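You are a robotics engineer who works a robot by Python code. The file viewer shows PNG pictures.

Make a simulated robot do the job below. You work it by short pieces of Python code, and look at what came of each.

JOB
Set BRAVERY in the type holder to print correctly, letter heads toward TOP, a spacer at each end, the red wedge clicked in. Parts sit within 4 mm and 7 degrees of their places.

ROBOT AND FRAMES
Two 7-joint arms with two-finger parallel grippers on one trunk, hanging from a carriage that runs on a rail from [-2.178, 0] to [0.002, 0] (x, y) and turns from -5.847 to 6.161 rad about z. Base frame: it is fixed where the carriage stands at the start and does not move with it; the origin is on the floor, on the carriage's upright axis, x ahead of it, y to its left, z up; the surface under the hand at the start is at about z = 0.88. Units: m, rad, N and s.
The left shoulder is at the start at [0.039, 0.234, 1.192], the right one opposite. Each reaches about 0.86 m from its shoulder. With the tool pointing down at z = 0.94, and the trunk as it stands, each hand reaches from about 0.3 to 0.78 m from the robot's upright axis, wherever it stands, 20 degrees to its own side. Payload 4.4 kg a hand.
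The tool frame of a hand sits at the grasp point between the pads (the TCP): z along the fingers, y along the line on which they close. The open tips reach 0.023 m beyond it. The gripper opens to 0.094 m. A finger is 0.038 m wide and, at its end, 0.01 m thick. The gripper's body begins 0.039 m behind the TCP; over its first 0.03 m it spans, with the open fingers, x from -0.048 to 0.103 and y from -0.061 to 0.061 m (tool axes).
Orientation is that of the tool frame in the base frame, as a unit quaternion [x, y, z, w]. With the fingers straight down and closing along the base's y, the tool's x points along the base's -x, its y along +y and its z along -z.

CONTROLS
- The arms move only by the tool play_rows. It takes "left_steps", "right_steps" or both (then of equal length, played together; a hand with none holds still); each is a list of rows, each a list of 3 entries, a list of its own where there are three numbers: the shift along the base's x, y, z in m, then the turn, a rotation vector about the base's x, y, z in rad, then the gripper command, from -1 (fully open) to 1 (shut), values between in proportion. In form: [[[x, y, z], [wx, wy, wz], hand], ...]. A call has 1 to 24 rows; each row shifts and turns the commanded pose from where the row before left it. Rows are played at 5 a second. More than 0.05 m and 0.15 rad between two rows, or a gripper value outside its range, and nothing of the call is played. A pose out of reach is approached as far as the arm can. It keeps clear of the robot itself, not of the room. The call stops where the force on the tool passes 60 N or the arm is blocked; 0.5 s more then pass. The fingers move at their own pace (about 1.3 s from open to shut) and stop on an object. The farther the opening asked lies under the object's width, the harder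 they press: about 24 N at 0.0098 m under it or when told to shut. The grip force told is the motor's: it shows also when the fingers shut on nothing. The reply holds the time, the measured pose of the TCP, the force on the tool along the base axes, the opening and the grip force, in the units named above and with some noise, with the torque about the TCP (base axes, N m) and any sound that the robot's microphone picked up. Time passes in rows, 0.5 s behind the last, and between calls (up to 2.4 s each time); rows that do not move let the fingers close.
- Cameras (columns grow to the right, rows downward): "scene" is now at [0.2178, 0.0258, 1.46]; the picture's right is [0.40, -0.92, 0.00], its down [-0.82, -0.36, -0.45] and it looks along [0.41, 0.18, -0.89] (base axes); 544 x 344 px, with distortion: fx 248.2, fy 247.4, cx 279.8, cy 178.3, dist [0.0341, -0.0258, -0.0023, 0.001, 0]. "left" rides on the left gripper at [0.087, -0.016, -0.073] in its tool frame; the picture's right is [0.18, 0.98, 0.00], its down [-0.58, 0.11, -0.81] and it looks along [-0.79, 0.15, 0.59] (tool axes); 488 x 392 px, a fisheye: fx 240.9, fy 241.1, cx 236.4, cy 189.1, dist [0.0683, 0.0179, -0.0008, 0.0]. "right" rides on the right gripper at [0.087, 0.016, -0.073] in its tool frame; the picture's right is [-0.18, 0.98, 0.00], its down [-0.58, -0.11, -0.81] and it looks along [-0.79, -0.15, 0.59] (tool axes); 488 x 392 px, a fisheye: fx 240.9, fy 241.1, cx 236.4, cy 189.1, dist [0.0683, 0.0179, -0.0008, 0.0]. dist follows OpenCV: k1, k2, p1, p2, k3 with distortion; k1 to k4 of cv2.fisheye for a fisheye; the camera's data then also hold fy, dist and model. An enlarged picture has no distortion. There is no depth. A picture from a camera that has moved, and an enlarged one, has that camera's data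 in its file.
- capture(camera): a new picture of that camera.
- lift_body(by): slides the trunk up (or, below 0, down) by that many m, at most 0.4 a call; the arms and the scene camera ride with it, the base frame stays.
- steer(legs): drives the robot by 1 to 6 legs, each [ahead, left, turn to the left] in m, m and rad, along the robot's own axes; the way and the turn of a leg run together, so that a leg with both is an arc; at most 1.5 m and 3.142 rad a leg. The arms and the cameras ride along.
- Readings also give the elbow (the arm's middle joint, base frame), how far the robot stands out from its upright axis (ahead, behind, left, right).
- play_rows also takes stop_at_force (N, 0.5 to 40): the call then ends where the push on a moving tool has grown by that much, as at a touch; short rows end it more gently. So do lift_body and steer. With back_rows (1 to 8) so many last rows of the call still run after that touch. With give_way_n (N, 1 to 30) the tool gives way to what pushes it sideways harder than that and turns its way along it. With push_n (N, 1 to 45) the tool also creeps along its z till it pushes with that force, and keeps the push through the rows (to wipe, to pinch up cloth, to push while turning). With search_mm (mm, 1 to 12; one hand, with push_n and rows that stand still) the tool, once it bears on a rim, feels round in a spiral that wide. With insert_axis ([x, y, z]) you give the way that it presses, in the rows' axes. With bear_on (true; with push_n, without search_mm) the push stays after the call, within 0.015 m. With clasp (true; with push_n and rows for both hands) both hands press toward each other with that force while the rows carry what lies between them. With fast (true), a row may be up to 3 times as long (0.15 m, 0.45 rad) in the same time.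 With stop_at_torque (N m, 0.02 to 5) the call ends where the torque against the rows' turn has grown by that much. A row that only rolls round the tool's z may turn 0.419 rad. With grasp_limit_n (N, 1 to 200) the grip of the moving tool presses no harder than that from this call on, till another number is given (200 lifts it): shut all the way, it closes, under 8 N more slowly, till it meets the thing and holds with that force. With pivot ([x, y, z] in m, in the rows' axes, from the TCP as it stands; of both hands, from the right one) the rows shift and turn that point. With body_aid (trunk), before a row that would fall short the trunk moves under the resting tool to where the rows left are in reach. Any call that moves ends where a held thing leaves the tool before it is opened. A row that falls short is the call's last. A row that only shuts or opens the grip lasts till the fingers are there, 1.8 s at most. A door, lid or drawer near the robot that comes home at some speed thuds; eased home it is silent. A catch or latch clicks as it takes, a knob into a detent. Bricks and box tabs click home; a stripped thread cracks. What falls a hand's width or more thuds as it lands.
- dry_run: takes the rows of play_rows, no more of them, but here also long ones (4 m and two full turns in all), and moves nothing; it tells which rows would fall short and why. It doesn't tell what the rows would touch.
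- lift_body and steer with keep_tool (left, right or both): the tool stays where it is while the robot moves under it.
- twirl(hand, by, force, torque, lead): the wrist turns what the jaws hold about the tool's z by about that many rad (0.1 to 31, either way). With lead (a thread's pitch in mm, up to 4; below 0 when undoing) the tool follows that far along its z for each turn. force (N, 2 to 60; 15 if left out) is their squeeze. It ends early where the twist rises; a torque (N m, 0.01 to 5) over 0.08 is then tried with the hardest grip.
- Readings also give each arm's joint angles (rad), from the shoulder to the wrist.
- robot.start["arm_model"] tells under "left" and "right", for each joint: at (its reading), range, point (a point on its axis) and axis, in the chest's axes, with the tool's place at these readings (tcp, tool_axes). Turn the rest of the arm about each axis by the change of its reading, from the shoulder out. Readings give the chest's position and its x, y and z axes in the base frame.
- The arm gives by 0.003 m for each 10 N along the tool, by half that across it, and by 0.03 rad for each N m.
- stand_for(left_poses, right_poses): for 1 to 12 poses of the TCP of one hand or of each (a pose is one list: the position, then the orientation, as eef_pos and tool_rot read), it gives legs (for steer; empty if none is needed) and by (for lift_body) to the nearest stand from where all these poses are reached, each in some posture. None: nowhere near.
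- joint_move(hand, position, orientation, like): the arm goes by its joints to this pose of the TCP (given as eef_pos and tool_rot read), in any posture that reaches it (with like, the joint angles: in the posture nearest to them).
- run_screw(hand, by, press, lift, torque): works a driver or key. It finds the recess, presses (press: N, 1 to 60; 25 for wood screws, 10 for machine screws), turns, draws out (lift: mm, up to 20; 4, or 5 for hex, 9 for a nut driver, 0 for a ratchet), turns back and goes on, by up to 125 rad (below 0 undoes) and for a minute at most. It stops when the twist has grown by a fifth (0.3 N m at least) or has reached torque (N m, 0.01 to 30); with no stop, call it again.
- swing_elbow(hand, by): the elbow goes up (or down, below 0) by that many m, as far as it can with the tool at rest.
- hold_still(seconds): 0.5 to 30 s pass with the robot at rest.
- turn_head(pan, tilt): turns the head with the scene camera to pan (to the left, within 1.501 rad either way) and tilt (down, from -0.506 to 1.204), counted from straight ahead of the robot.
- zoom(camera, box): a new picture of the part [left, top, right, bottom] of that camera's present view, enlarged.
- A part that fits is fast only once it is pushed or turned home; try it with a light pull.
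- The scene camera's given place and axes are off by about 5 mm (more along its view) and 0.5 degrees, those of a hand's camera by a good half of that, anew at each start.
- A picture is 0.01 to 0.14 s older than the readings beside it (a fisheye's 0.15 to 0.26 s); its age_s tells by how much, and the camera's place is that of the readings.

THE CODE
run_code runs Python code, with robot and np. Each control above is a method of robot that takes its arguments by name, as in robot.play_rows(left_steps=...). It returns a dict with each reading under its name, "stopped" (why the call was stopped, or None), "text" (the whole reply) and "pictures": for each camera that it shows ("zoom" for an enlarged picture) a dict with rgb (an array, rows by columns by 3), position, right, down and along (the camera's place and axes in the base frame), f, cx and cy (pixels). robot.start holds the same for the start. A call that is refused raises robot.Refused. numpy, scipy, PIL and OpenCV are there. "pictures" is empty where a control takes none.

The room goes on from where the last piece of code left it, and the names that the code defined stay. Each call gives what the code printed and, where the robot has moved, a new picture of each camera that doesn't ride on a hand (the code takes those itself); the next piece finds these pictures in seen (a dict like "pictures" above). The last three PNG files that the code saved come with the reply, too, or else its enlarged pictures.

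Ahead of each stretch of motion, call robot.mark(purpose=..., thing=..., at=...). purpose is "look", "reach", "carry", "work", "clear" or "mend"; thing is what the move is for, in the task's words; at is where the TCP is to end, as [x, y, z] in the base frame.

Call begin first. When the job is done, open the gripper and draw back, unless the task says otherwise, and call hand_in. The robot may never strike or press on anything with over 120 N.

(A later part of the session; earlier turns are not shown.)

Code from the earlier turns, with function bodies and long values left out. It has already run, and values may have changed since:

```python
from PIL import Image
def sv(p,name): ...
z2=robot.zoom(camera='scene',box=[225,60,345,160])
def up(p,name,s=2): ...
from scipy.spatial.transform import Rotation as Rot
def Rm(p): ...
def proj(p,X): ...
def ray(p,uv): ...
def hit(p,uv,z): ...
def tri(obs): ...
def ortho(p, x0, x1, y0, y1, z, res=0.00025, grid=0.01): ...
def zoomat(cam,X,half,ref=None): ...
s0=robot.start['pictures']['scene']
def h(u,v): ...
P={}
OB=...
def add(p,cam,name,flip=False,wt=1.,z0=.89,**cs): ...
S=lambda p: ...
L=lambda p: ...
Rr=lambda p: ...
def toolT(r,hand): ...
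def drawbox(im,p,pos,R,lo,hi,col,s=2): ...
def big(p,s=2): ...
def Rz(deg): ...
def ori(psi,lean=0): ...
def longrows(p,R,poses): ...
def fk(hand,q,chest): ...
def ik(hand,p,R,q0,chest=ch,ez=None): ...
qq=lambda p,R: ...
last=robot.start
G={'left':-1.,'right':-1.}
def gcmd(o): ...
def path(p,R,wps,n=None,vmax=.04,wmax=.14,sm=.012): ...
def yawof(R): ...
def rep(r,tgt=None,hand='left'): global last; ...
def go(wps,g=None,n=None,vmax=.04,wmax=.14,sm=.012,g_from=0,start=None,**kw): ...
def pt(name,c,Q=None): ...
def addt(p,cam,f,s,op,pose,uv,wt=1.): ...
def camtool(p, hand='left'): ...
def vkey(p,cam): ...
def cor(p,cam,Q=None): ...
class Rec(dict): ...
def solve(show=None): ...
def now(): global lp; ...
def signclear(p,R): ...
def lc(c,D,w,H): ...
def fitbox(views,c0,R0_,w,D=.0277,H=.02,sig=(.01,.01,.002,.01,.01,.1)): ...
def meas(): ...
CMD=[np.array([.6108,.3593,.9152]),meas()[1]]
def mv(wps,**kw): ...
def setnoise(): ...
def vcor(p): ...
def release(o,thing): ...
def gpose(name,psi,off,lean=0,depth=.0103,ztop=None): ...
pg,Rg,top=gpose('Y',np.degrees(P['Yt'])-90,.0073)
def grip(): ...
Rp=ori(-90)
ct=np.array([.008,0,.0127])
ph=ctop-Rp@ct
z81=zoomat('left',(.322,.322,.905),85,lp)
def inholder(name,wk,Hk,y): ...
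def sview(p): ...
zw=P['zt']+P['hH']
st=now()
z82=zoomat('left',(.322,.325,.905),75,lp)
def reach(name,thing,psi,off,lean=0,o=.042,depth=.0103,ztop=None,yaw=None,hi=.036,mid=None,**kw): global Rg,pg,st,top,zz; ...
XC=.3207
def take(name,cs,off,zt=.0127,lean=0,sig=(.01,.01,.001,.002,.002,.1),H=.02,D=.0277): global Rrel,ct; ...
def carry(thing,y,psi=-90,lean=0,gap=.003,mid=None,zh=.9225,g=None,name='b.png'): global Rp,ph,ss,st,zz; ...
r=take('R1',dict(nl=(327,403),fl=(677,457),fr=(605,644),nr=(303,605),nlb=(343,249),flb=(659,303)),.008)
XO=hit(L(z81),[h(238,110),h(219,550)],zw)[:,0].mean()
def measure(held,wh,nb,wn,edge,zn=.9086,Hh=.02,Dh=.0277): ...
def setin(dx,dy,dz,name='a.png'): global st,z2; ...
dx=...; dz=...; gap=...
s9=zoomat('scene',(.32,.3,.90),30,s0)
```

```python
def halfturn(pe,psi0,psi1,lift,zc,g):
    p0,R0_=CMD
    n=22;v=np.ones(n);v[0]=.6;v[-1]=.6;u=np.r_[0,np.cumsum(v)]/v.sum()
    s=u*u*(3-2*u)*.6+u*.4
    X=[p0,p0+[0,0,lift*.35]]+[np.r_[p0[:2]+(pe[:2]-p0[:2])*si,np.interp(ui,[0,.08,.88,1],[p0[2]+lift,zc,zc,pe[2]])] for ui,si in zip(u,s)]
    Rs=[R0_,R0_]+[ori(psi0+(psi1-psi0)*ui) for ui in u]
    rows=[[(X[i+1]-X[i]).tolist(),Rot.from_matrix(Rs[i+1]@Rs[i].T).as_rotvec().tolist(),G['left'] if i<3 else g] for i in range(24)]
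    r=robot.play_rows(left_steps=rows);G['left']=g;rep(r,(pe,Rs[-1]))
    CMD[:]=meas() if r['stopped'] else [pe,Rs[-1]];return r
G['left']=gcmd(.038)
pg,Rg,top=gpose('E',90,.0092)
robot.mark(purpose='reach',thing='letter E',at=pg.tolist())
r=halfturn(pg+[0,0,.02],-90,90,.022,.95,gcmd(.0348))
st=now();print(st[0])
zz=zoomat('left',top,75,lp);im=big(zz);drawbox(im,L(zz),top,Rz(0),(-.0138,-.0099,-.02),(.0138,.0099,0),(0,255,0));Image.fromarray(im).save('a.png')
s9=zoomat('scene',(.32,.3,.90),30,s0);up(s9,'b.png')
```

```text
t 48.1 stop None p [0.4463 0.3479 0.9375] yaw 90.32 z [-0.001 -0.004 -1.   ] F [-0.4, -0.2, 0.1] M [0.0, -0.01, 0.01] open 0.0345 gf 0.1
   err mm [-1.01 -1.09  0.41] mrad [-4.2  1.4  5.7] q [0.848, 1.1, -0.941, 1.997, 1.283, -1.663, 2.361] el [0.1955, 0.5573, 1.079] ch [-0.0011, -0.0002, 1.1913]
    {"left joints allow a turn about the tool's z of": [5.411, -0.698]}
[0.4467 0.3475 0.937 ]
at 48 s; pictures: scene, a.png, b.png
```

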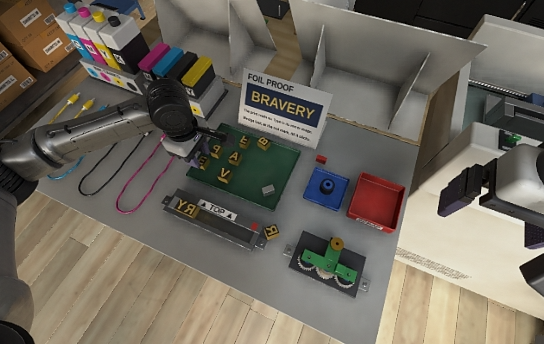

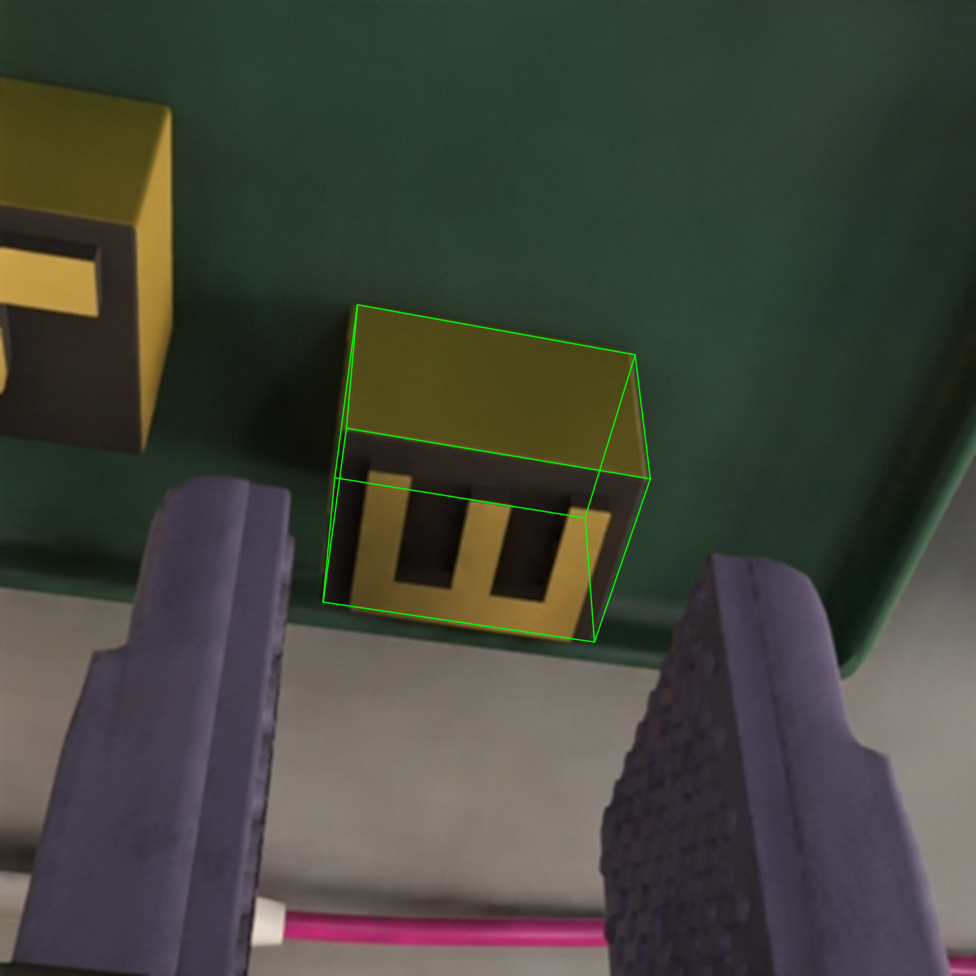

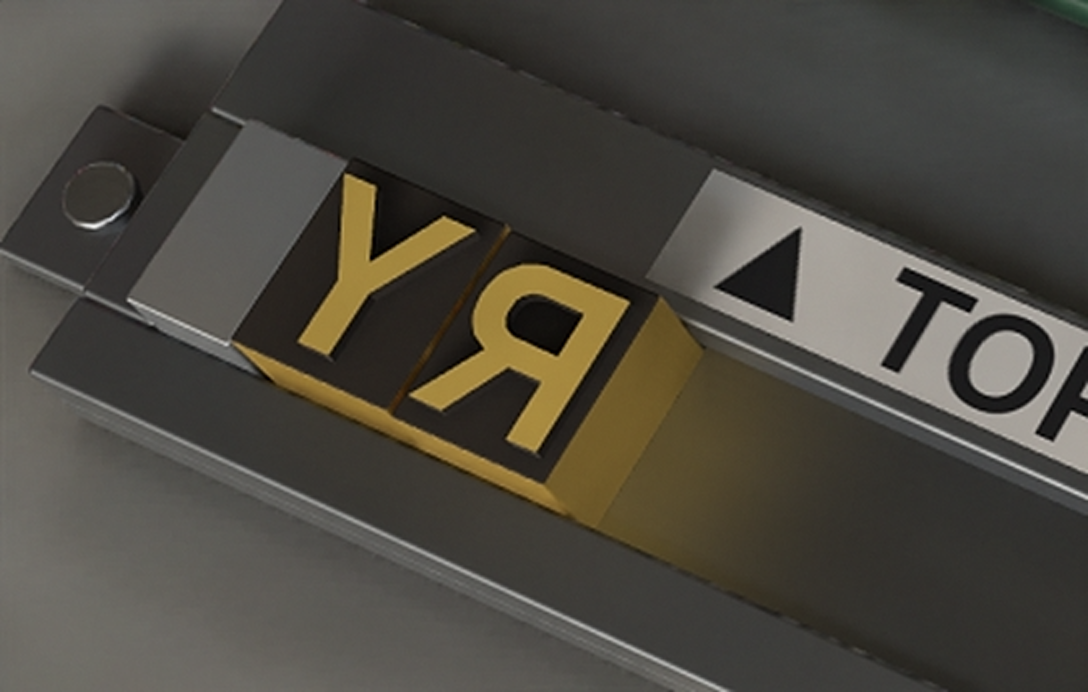

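```python
cR,_=fitbox([(S(s9),dict(nl=(392,414),nr=(545,483),fr=(661,296),fl=(510,231),frb=(705,350)))],np.array([.32,.292,.9086]),Rz(0),.0227,sig=(.01,.01,.0003,.002,.002,.1));print(hit(S(s9),h(714,169),zw),pt('top','Lfl'))
c,Rb=fitbox([(L(zz),dict(fr=(342,428),nr=(646,479),nl=(593,641),fl=(320,602),frb=(353,305),nrb=(631,355)))],top,Rz(0),.0197,sig=(.01,.01,.001,.002,.002,.1))
ct=np.array([.0092,0,.0127]);d=c-st[0]-st[1]@ct;print(d)
assert np.abs(d[:2]).max()<.003
r=mv([(CMD[0]+d,Rg)],n=3)
st=now();print(st[0],(c-st[0])@st[1]);zz=zoomat('left',top,75,lp);up(zz,'a.png')
assert abs(r['left_contact_force'][2])<3
r=grip();assert .025<r['left_opening']<.03
CMD[0]=(meas()[0]+now()[0]+CMD[0])/3
Rp=ori(-90);y=.271;ph=np.array([XC,y-.003,.9225])-Rp@ct
robot.mark(purpose='carry',thing='letter E',at=(ph+[0,.003,-.014]).tolist())
r=halfturn(ph+[0,0,.017],90,-90,.03,.956,1.)
st=now();print(st[0]);zz=zoomat('left',(.323,y+.008,.91),85,lp);up(zz,'b.png')
```

```text
box [0.321  0.2922 0.9086] rpy [-0.    0.02  0.33] rms 0.60
[[0.3554 0.2891 0.898 ]] [0.3556 0.2892 0.898 ]
box [0.4476 0.34   0.9043] rpy [ 0.01 -0.    0.19] rms 0.32
[ 0.0008  0.0017 -0.0201]
t 49.0 stop None p [0.4476 0.3507 0.9179] yaw 90.32 z [-0.001 -0.004 -1.   ] F [-0.1, -0.4, 0.3] M [0.01, 0.01, -0.02] open 0.0345 gf 0.1
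   err mm [-0.46  0.02  0.9 ] mrad [-4.2  1.4  5.7] q [0.817, 1.093, -0.953, 1.974, 1.251, -1.625, 2.342] el [0.1898, 0.5553, 1.0728] ch [-0.001, -0.0001, 1.1913]
    {"left joints allow a turn about the tool's z of": [5.411, -0.698]}
[0.4479 0.3497 0.9176] [0.0097 0.0004 0.0134]
t 49.8 stop None p [0.4481 0.3494 0.9181] yaw 90.32 z [-0.001 -0.004 -1.   ] F [0.2, -0.3, 0.0] M [0.0, -0.02, -0.01] open 0.0275 gf 24.1
    {'left_mean force': [-0.03, 0.12, 0.32], 'right_mean force': [0.26, -0.21, -0.26], "left joints allow a turn about the tool's z of": [5.411, -0.698]}
t 55.1 stop None p [0.3185 0.2593 0.9534] yaw -90.00 z [ 0.001  0.001 -1.   ] F [0.2, -0.7, -1.3] M [0.0, -0.02, 0.0] open 0.0274 gf 24.1
   err mm [-2.2  0.5  1.2] mrad [ 1.4 -1.4 -0. ] q [0.93, 1.126, -1.134, 2.477, 1.288, -1.682, -0.297] el [0.1952, 0.5579, 1.0887] ch [-0.0011, -0.0007, 1.1903]
    {"left joints allow a turn about the tool's z of": [2.618, -3.316]}
[0.3204 0.2577 0.9545]
at 55 s; pictures: scene, a.png, b.png
```

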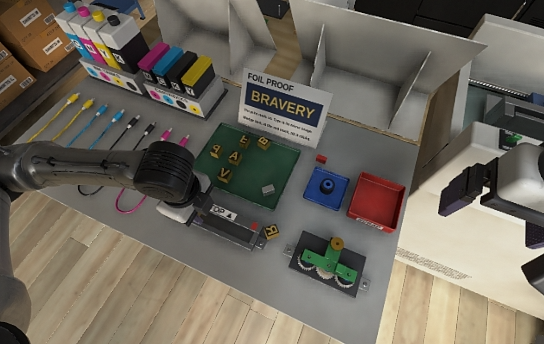

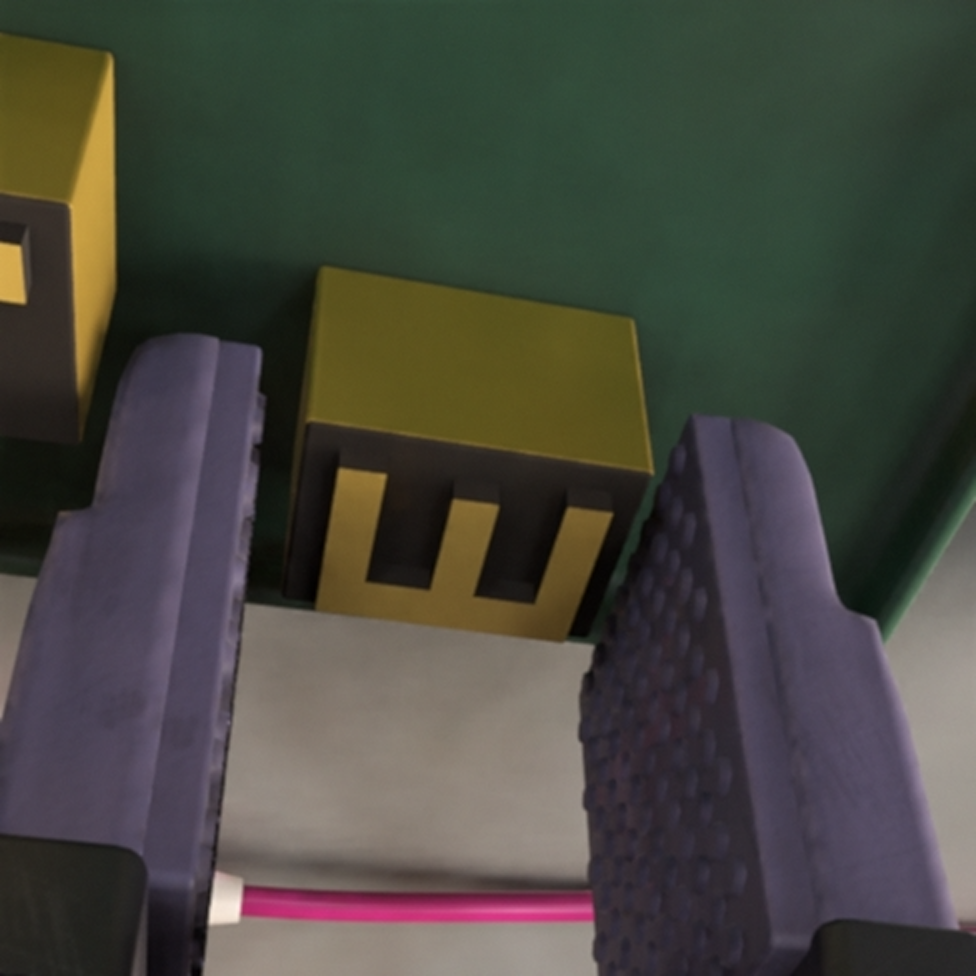

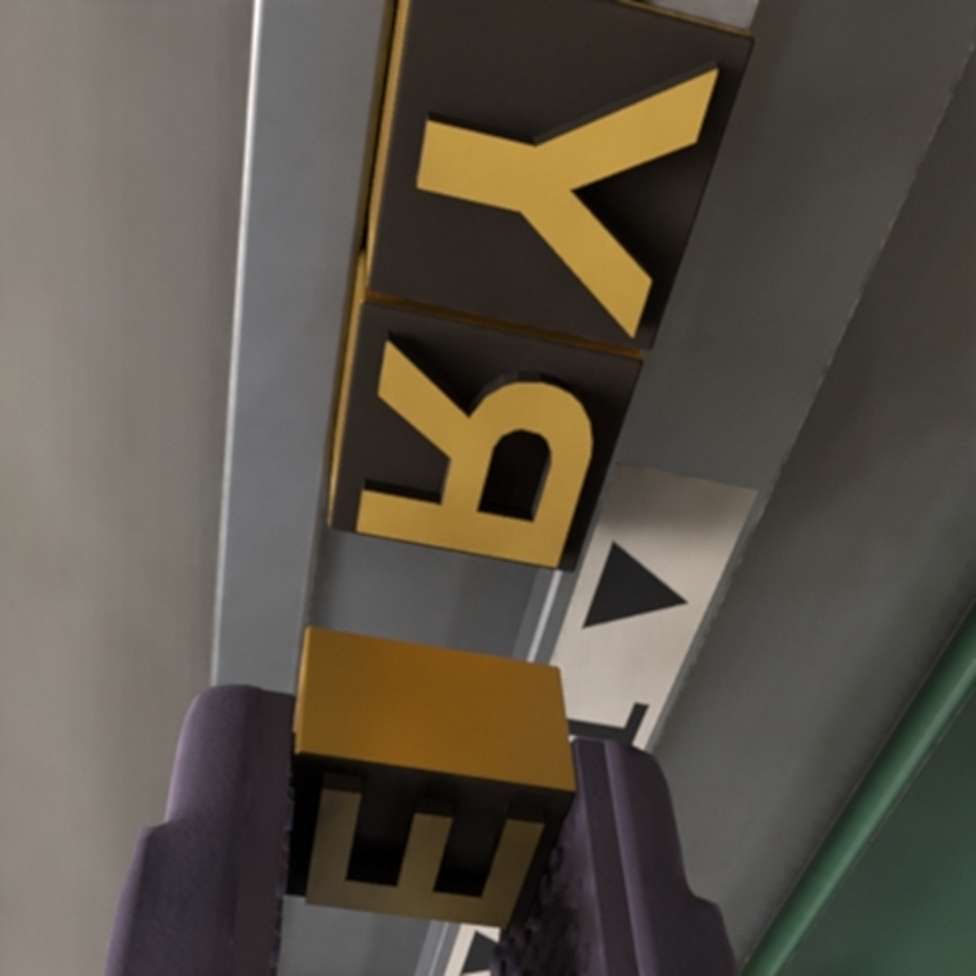

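```python
dx,gap,dz=measure(dict(nl=(295,751),fl=(574,791),nlb=(306,626),flb=(559,667)),.020,dict(nl=(360,302),fl=(643,360),fr=(574,571),nr=(329,526)),.023,[(254,10),(211,670)])
def setin(dx,dy,dz,name='a.png'):
    global st,z2
    assert abs(dx)<.003 and -.001<dy<.008 and .009<dz<.036
    p0=CMD[0].copy();e=p0+[dx,dy,-dz-.002]
    r=mv([(p0+[dx,max(dy-.002,0)*.7,-dz+.012],Rp),(p0+[dx,max(dy-.001,0),-dz+.004],Rp),(p0+[dx,dy,-dz+.002],Rp),(e,Rp)],n=7 if dz<.02 else 10,sm=.001,stop_at_force=4)
    st=now();print(st[0])
    CMD[:]=[np.array([e[0],e[1],(st[0][2]+meas()[0][2])/2 if r['stopped'] else e[2]]),Rp]
    z2=zoomat('left',(.323,(st[0]+st[1]@ct)[1]+.008,.905),80,lp);up(z2,name)
setin(dx,gap+.0002,dz)
```

```text
box [0.3213 0.292  0.9088] rpy [ 0.02 -0.   -0.29] rms 0.63
box [0.3198 0.2667 0.9416] rpy [ 0.18  0.12 -0.04] rms 0.20
in tool [ 0.009  -0.0006  0.0129] edge [0.2954 0.2946] dx 1.03 gap 3.72 height 32.77
t 57.6 stop stopped in row 10 (left hand): the force on the tool changed by as much as was asked; the commanded pose now lies on the row's line, as far along as the tool got p [0.3198 0.2625 0.9221] yaw -89.84 z [ 0.001  0.001 -1.   ] F [-0.3, 0.0, 0.6] M [0.01, 0.01, 0.0] open 0.0274 gf 23.8
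   err mm [-1.93 -0.22  4.67] mrad [ 1.4 -1.4  2.8] q [0.883, 1.136, -1.197, 2.438, 1.194, -1.613, -0.326] el [0.1901, 0.5621, 1.084] ch [-0.0016, 0.0006, 1.1923]
    {"left joints allow a turn about the tool's z of": [2.618, -3.491], 'stopped in row 10 (left hand)': "the force on the tool changed by as much as was asked; the commanded pose now lies on the row's line, as far along as the tool got"}
[0.3202 0.2638 0.9214]
at 58 s; pictures: scene, a.png
```

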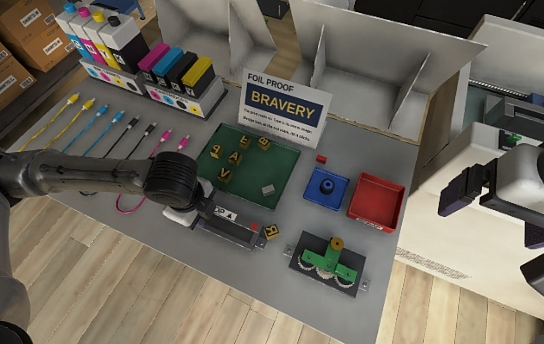

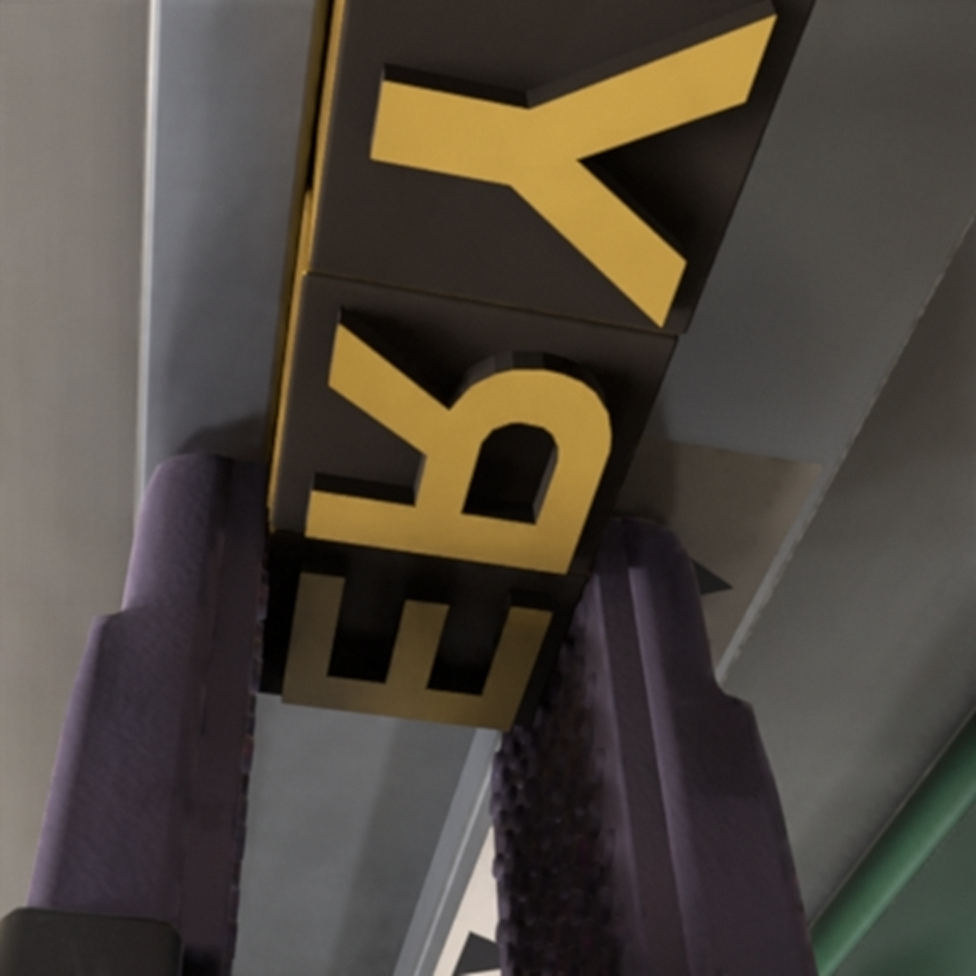

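```python
CMD[0]=(meas()[0]+st[0]+CMD[0])/3
release(.038,'letter E')
reach('V','letter V',np.degrees(P['Vt'])-90,.006)
s9=zoomat('scene',(.32,.29,.90),32,s0);up(s9,'b.png')
```

```text
t 58.3 stop None p [0.3198 0.2625 0.9221] yaw -89.84 z [ 0.001  0.001 -1.   ] F [-0.7, 0.3, 0.1] M [0.0, 0.0, 0.01] open 0.0381 gf 0.1
    {'left_mean force': [0.13, -0.15, -0.14], 'right_mean force': [-0.02, -0.05, -0.06], "left joints allow a turn about the tool's z of": [2.618, -3.491]}
grasp [0.4372 0.2626 0.9171]
t 60.4 stop None p [0.4378 0.2654 0.9177] yaw -89.35 z [-0.004  0.001 -1.   ] F [-0.1, -0.3, 0.5] M [-0.01, 0.0, 0.0] open 0.0425 gf 0.0
   err mm [0.57 2.81 0.61] mrad [ 1.4  4.3 -0.3] q [0.976, 0.963, -1.164, 2.063, 1.237, -1.641, -0.541] el [0.2413, 0.5258, 1.0668] ch [-0.0016, 0.0006, 1.1923]
    {"left joints allow a turn about the tool's z of": [2.443, -3.665]}
[0.438  0.2635 0.9168]
at 60 s; pictures: scene, a.png, b.png
```

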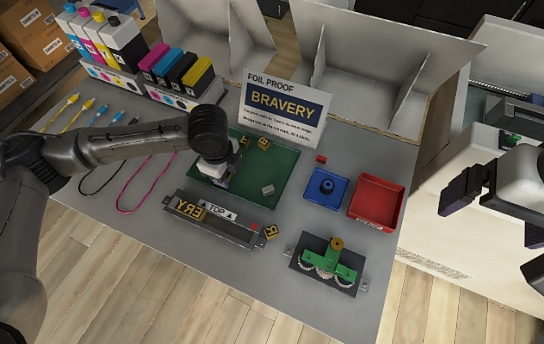

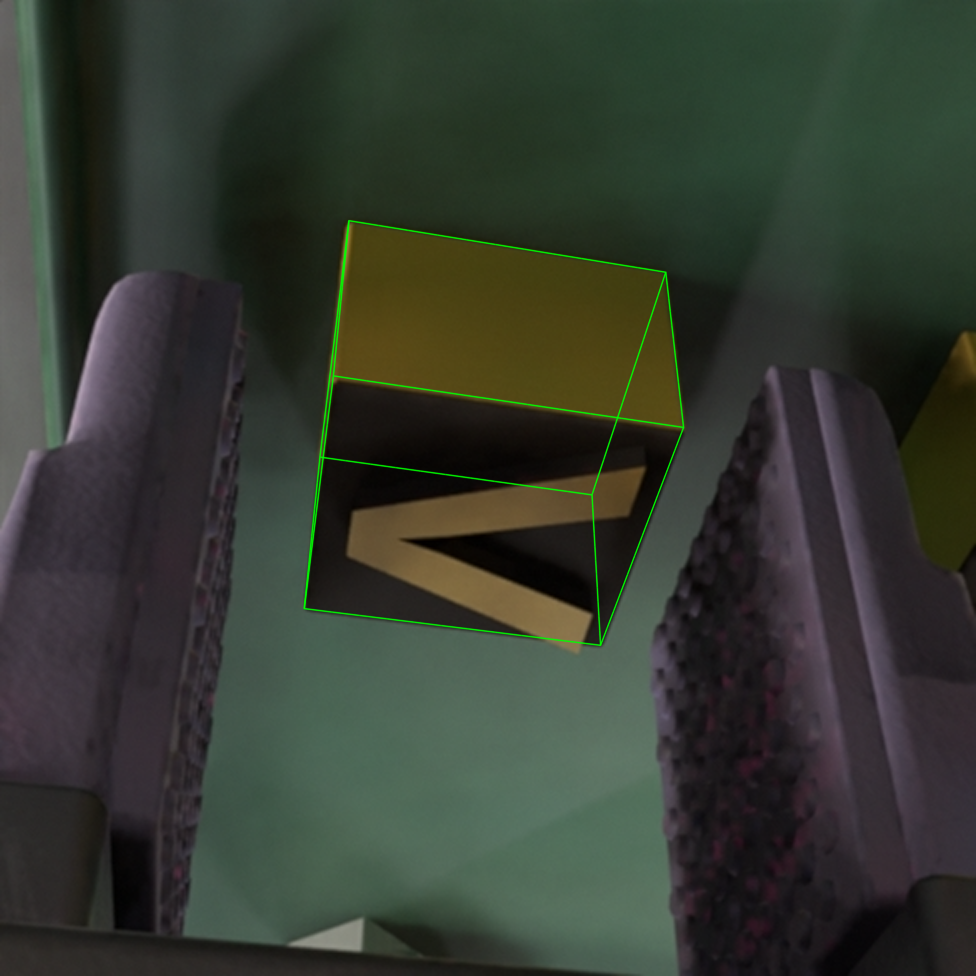

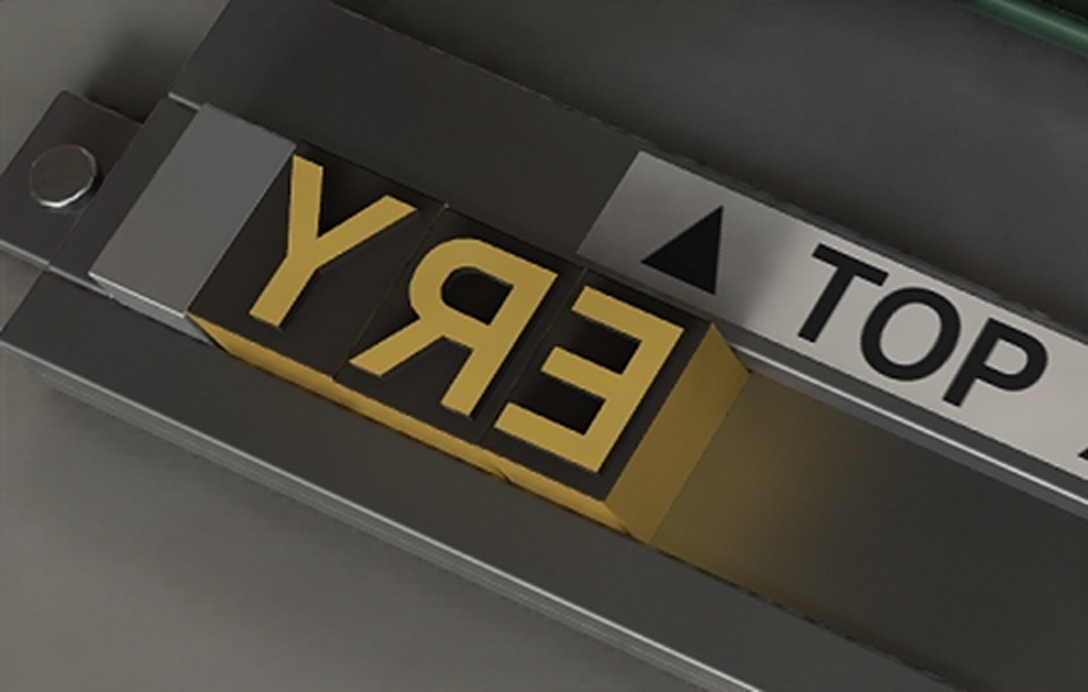

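```python
cE,_=fitbox([(S(s9),dict(nl=(477,445),nr=(604,502),fr=(711,322),fl=(585,268),frb=(749,373)))],np.array([.32,.271,.9086]),Rz(0),.0197,sig=(.01,.01,.0003,.002,.002,.1));print(hit(S(s9),h(640,151),zw),pt('top','Lfl'))
r=take('V',dict(nl=(333,379),fl=(684,430),fr=(602,646),nr=(304,609),nlb=(347,222),flb=(666,273)),.006)
assert .025<r['left_opening']<.03
carry('letter V',cE[1]-.0237)
```

```text
box [0.3212 0.2718 0.9086] rpy [-0.    0.01  0.57] rms 0.62
[[0.3554 0.2895 0.898 ]] [0.3556 0.2892 0.898 ]
box [0.4372 0.2684 0.9045] rpy [0.04 0.02 0.8 ] rms 0.43
in tool [ 0.0049 -0.0007  0.0123] shift [-0.0007 -0.0011  0.0004]
t 61.3 stop None p [0.4356 0.2622 0.918 ] yaw -89.35 z [-0.004  0.001 -1.   ] F [0.7, 0.2, 0.0] M [0.03, -0.04, 0.01] open 0.0274 gf 23.9
    {"left joints allow a turn about the tool's z of": [2.443, -3.665]}
t 63.3 stop None p [0.3213 0.2387 0.9347] yaw -89.84 z [ 0.001  0.001 -1.   ] F [0.5, -0.1, -1.3] M [-0.02, -0.01, 0.03] open 0.0274 gf 23.9
   err mm [ 0.6  -0.39 -0.5 ] mrad [ 1.4 -1.4  2.8] q [0.913, 1.056, -1.19, 2.456, 1.215, -1.679, -0.25] el [0.2091, 0.5446, 1.0723] ch [-0.0018, -0.0001, 1.191]
    {"left joints allow a turn about the tool's z of": [2.793, -3.316]}
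[0.3203 0.2392 0.9337]
at 63 s; pictures: scene, b.png
```

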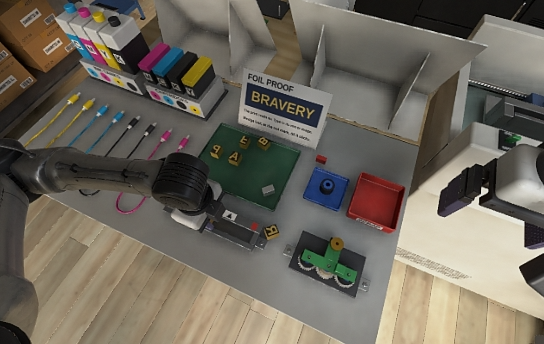

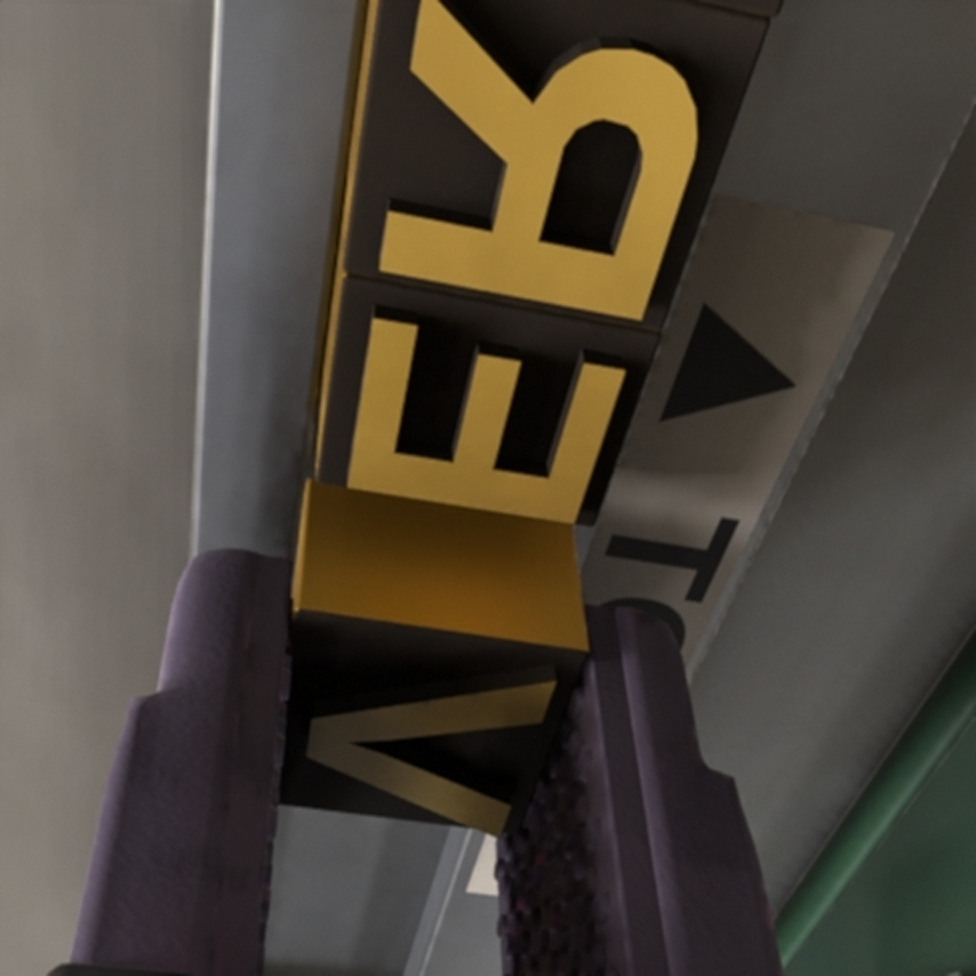

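```python
dx,gap,dz=measure(dict(nl=(294,610),fl=(587,652),nr=(274,804)),.027,dict(nl=(343,274),fl=(662,333),fr=(594,526),nr=(316,481)),.020,[(213,10),(191,545)])
setin(dx,gap-.0002,dz)
```

```text
box [0.3204 0.2729 0.907 ] rpy [0.02 0.01 0.22] rms 0.57
box [0.3199 0.2455 0.9207] rpy [ 0.14 -0.35  0.92] rms 0.36
in tool [ 0.0064 -0.0003  0.013 ] edge [0.2943 0.2943] dx 0.15 gap 3.89 height 13.74
t 65.2 stop stopped in row 7 (left hand): the force on the tool changed by as much as was asked; the commanded pose now lies on the row's line, as far along as the tool got p [0.3209 0.2424 0.9218] yaw -89.76 z [-0.     0.003 -1.   ] F [0.0, 0.6, 0.8] M [0.02, 0.02, 0.03] open 0.0274 gf 24.4
   err mm [ 0.05 -0.37  2.34] mrad [2.8 0.  4.2] q [0.887, 1.063, -1.204, 2.443, 1.178, -1.655, -0.265] el [0.2042, 0.5474, 1.0693] ch [-0.0017, -0.0001, 1.191]
    {"left joints allow a turn about the tool's z of": [2.793, -3.316], 'stopped in row 7 (left hand)': "the force on the tool changed by as much as was asked; the commanded pose now lies on the row's line, as far along as the tool got"}
[0.3219 0.2415 0.9211]
at 65 s; pictures: scene, a.png
```

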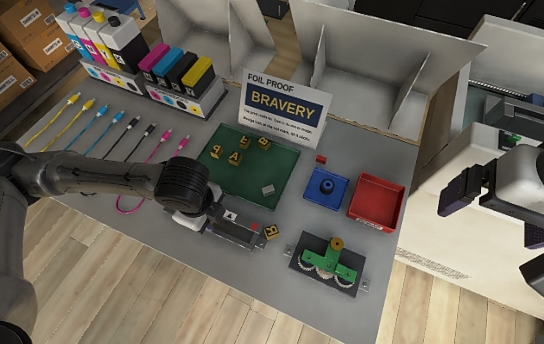

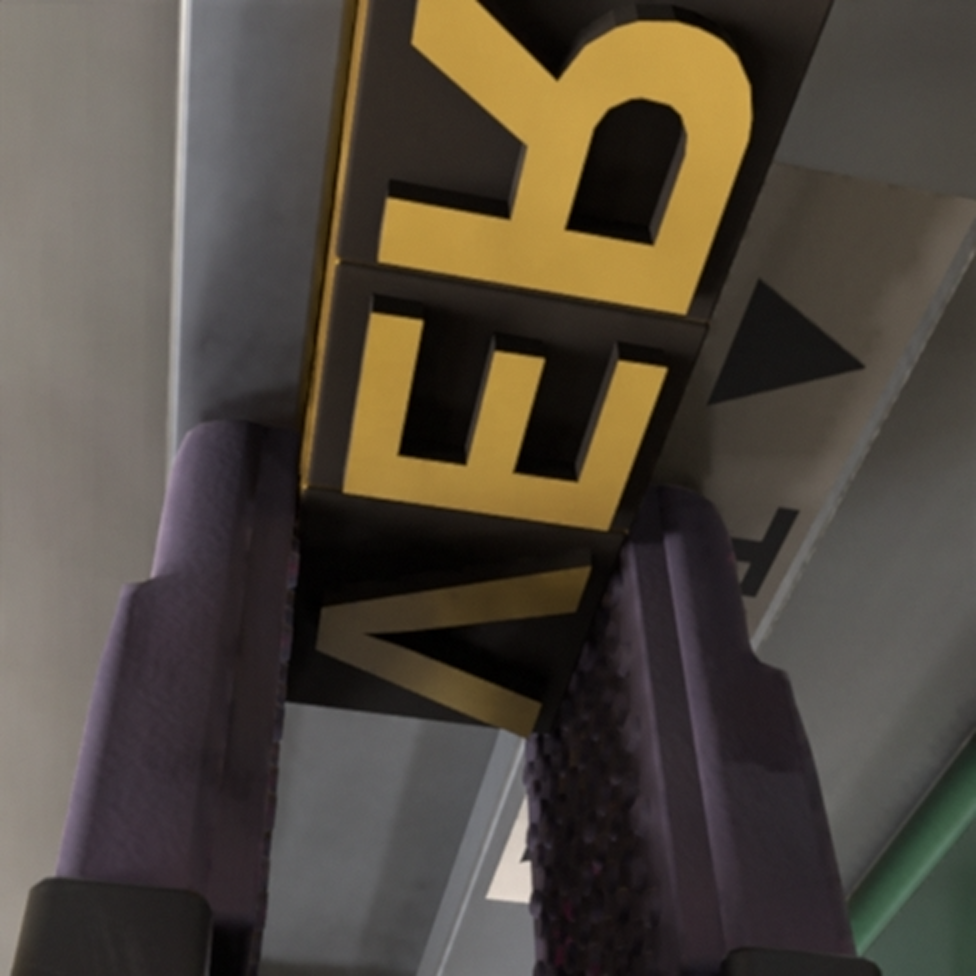

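```python
CMD[0]=(meas()[0]+st[0]+CMD[0])/3
release(.038,'letter V')
reach('A','letter A',np.degrees(P['At'])-90.2,.007)
s9=zoomat('scene',(.32,.27,.90),32,s0);up(s9,'b.png')
```

```text
t 66.0 stop None p [0.32   0.2421 0.9214] yaw -89.76 z [-0.     0.003 -1.   ] F [-0.1, 0.3, -0.5] M [0.01, 0.03, 0.02] open 0.0386 gf 0.1
    {'left_mean force': [0.21, -0.14, 0.28], 'right_mean force': [-0.18, 0.18, 0.26], "left joints allow a turn about the tool's z of": [2.793, -3.316]}
grasp [0.4933 0.2623 0.9171]
t 68.4 stop None p [0.492  0.2629 0.9183] yaw -90.08 z [ 0.003 -0.    -1.   ] F [0.0, 0.5, 1.2] M [-0.01, -0.02, -0.02] open 0.0424 gf 0.1
   err mm [-1.29  0.65  1.21] mrad [ 0.  -2.8 -5.8] q [1.021, 0.867, -1.155, 1.869, 1.232, -1.651, -0.654] el [0.2718, 0.5027, 1.0677] ch [-0.0017, -0.0002, 1.191]
    {"left joints allow a turn about the tool's z of": [2.269, -3.84]}
[0.4934 0.262  0.9172]
at 68 s; pictures: scene, a.png, b.png
```

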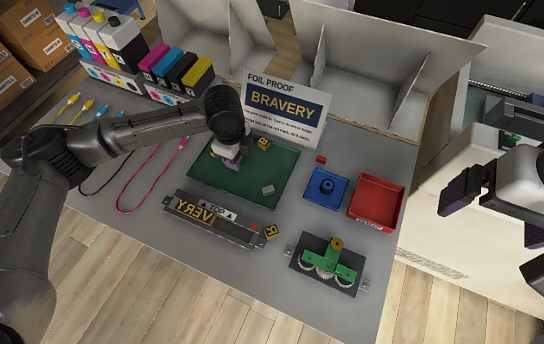

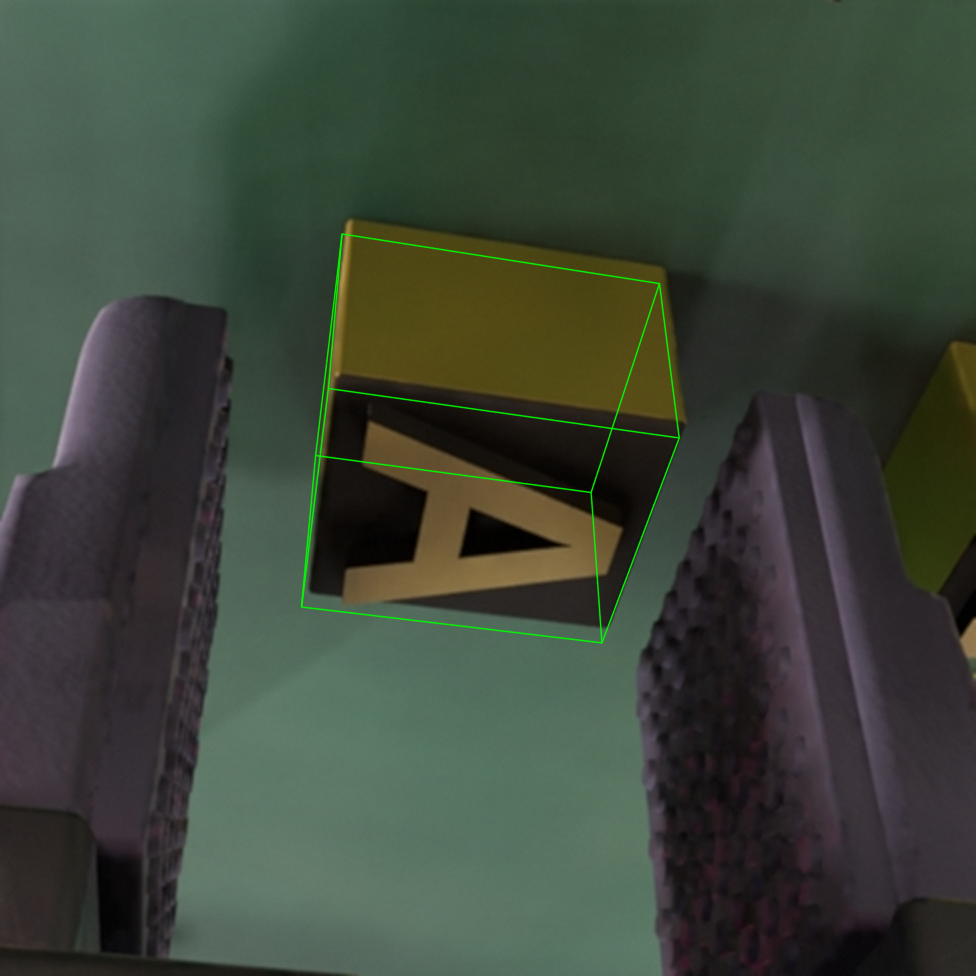

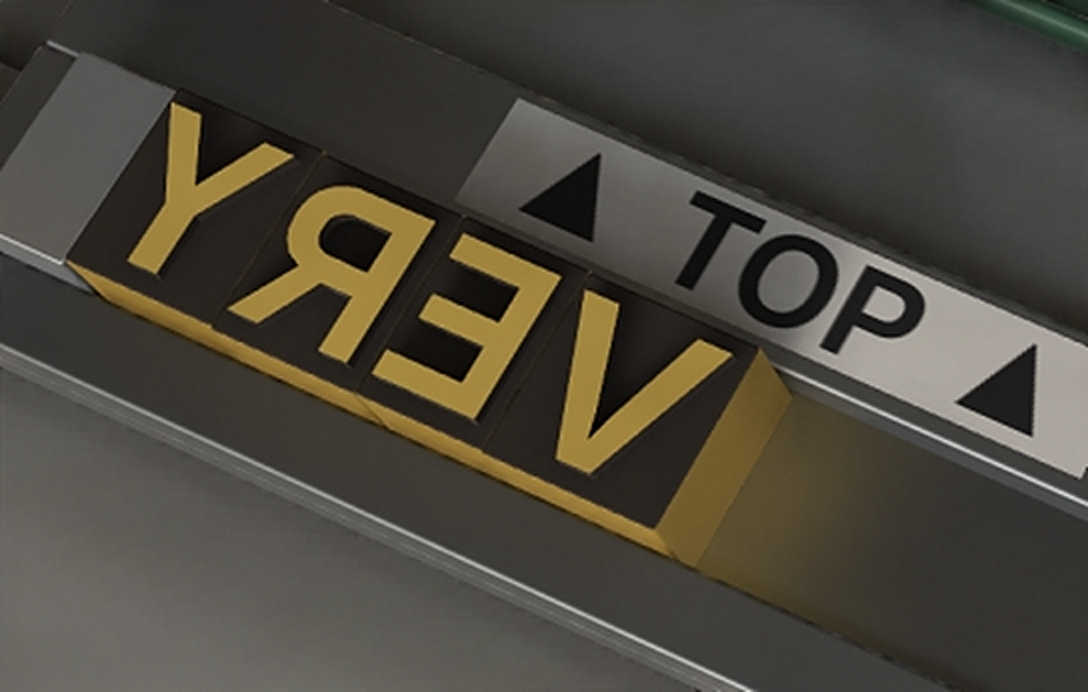

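```python
cV,_=fitbox([(S(s9),dict(nl=(482,453),nr=(655,531),fr=(759,347),fl=(590,273),frb=(792,396)))],np.array([.32,.248,.9086]),Rz(0),.0267,sig=(.01,.01,.0003,.002,.002,.1));print(hit(S(s9),h(517,98),zw),pt('top','Lfl'))
r=take('A',dict(nl=(334,373),fl=(686,423),fr=(607,629),nr=(308,592),nlb=(348,218),flb=(665,268)),.0075)
assert .025<r['left_opening']<.03
carry('letter A',cV[1]-.0263,gap=.0025)
```

```text
box [0.321  0.2481 0.9086] rpy [0.   0.01 0.42] rms 0.43
[[0.3554 0.2896 0.898 ]] [0.3556 0.2892 0.898 ]
box [0.4937 0.27   0.9033] rpy [0.04 0.   0.47] rms 0.50
in tool [0.008  0.0002 0.0139] shift [ 0.0002  0.0005 -0.0012]
t 69.7 stop None p [0.4928 0.2632 0.9183] yaw -90.08 z [ 0.003  0.003 -1.   ] F [-0.1, -0.2, 0.4] M [0.04, 0.03, 0.04] open 0.0275 gf 24.2
    {"left joints allow a turn about the tool's z of": [2.269, -3.84]}
t 72.1 stop None p [0.3224 0.2114 0.9345] yaw -90.08 z [ 0.004  0.001 -1.   ] F [-0.1, 0.7, -1.0] M [-0.01, 0.03, 0.0] open 0.0275 gf 23.8
   err mm [ 1.7 -0.4 -0.7] mrad [ 1.4 -4.2 -1.4] q [0.915, 0.956, -1.194, 2.449, 1.197, -1.735, -0.178] el [0.2362, 0.5246, 1.0563] ch [-0.002, -0.0003, 1.1925]
    {"left joints allow a turn about the tool's z of": [2.793, -3.316]}
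[0.3233 0.2115 0.9347]
at 72 s; pictures: scene, b.png
```

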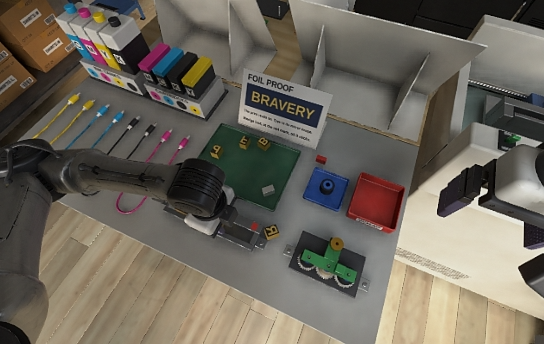

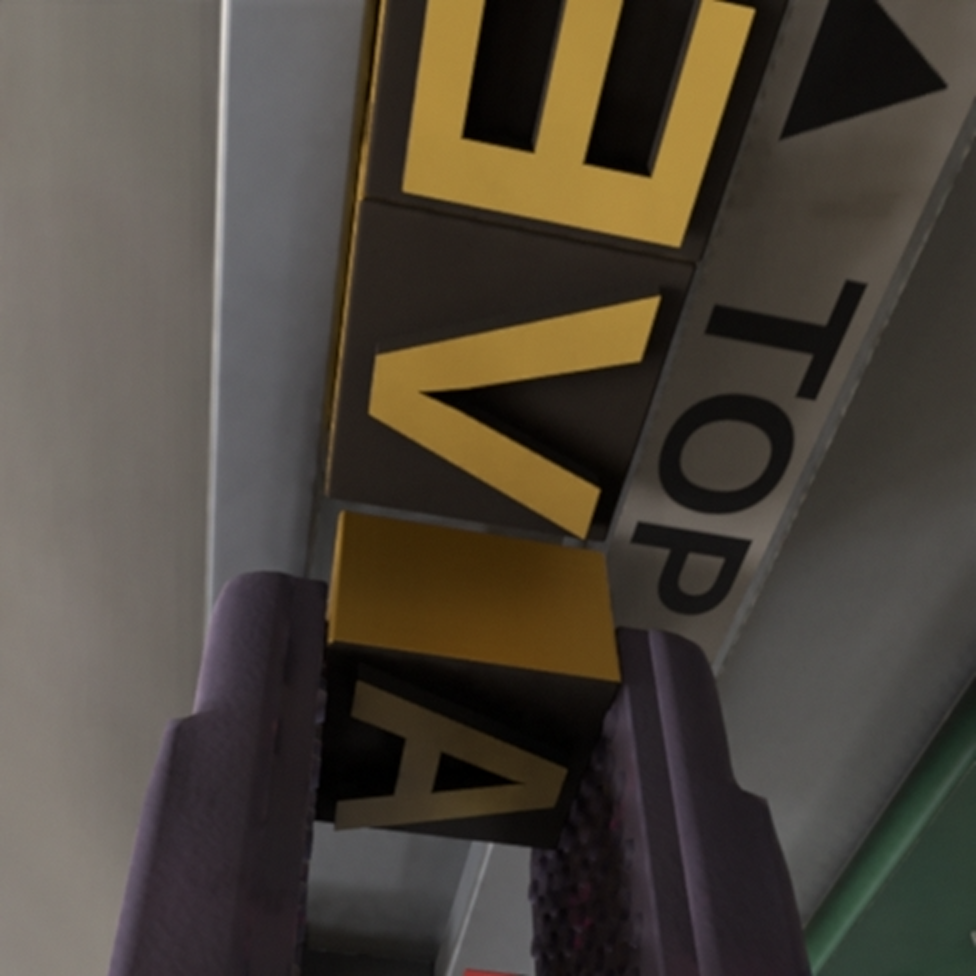

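```python
dx,gap,dz=measure(dict(nl=(328,641),fl=(620,683),nlb=(340,511),flb=(605,552)),.025,dict(nl=(361,198),fl=(696,263),fr=(606,541),nr=(326,495)),.027,[(221,10),(205,600)])
setin(dx,gap-.0004,dz)
```

```text
box [0.3212 0.2488 0.9072] rpy [0.03 0.   0.18] rms 0.71
box [0.3228 0.2186 0.9226] rpy [ 0.43 -0.16  0.39] rms 0.29
in tool [ 0.0071 -0.0005  0.0121] edge [0.2952 0.2951] dx -1.91 gap 4.12 height 15.40
t 73.9 stop stopped in row 7 (left hand): the force on the tool changed by as much as was asked; the commanded pose now lies on the row's line, as far along as the tool got p [0.3203 0.2144 0.9216] yaw -90.08 z [ 0.003  0.003 -1.   ] F [1.3, -1.1, -0.4] M [0.01, -0.02, 0.0] open 0.0275 gf 24.0
   err mm [ 1.51 -1.13  3.8 ] mrad [ 2.8 -2.8 -1.4] q [0.885, 0.97, -1.21, 2.442, 1.159, -1.709, -0.197] el [0.2273, 0.5256, 1.0502] ch [-0.0019, -0.0003, 1.1924]
    {"left joints allow a turn about the tool's z of": [2.793, -3.316], 'stopped in row 7 (left hand)': "the force on the tool changed by as much as was asked; the commanded pose now lies on the row's line, as far along as the tool got"}
[0.3217 0.2154 0.9215]
at 74 s; pictures: scene, a.png
```

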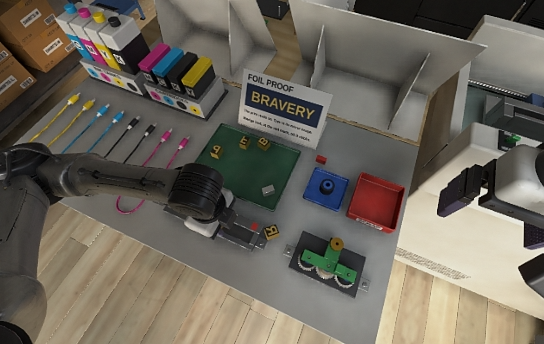

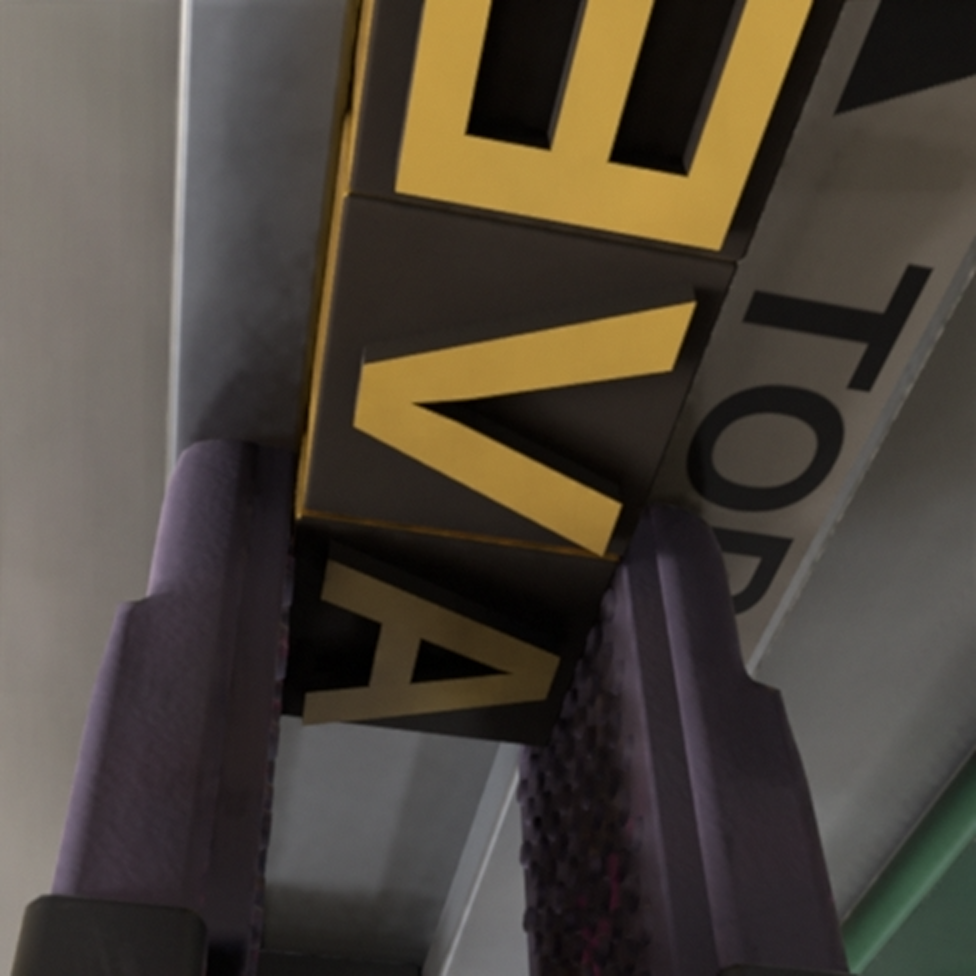

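```python
CMD[0]=(meas()[0]+st[0]+CMD[0])/3
release(.038,'letter A')
RbR=Rot.from_rotvec([P['R2a'],P['R2b'],0]).as_matrix()@Rz(np.degrees(P['R2t']))
top=np.array([P['R2x'],P['R2y'],P['zR']+P['H']]);Rg=RbR@ori(-90)
pg=top-Rg@np.array([.0135,-.001,.0127]);print(pg,Rg)
robot.mark(purpose='reach',thing='letter R',at=pg.tolist())
ph=pg-Rg[:,2]*.02
r=mv([(CMD[0]+[0,0,.028],CMD[1]),(ph-Rg[:,2]*.012,Rg),(ph,Rg)],g=gcmd(.034),g_from=3,vmax=.03,sm=.008)
st=now();print(st[0])
zz=zoomat('left',top+[-.005,.003,0],85,lp);up(zz,'a.png')
s9=zoomat('scene',(.32,.235,.90),32,s0);up(s9,'b.png')
```

```text
t 74.7 stop None p [0.3203 0.2144 0.9216] yaw -90.08 z [ 0.003  0.003 -1.   ] F [-0.3, -0.6, -0.3] M [0.0, 0.04, 0.0] open 0.0383 gf 0.1
    {'left_mean force': [-0.18, -0.03, 0.06], 'right_mean force': [0.17, -0.16, 0.05], "left joints allow a turn about the tool's z of": [2.793, -3.316]}
[0.3462 0.088  0.9161] [[ 0.7013  0.701  -0.1294]
 [ 0.7081 -0.706   0.0124]
 [-0.0826 -0.1003 -0.9915]]
t 77.0 stop None p [0.3471 0.0878 0.9355] yaw -135.22 z [-0.126  0.013 -0.992] F [-0.7, 0.0, -0.1] M [0.04, 0.02, 0.01] open 0.0344 gf 0.0
   err mm [-1.7   0.01 -0.4 ] mrad [ 0.  -3.2 -0.5] q [1.15, 0.569, -1.419, 2.206, 1.367, -1.723, -0.752] el [0.347, 0.4112, 1.0634] ch [-0.0016, 0.0004, 1.1919]
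    {"left joints allow a turn about the tool's z of": [2.269, -3.84]}
[0.3476 0.0886 0.9358]
at 77 s; pictures: scene, a.png, b.png
```

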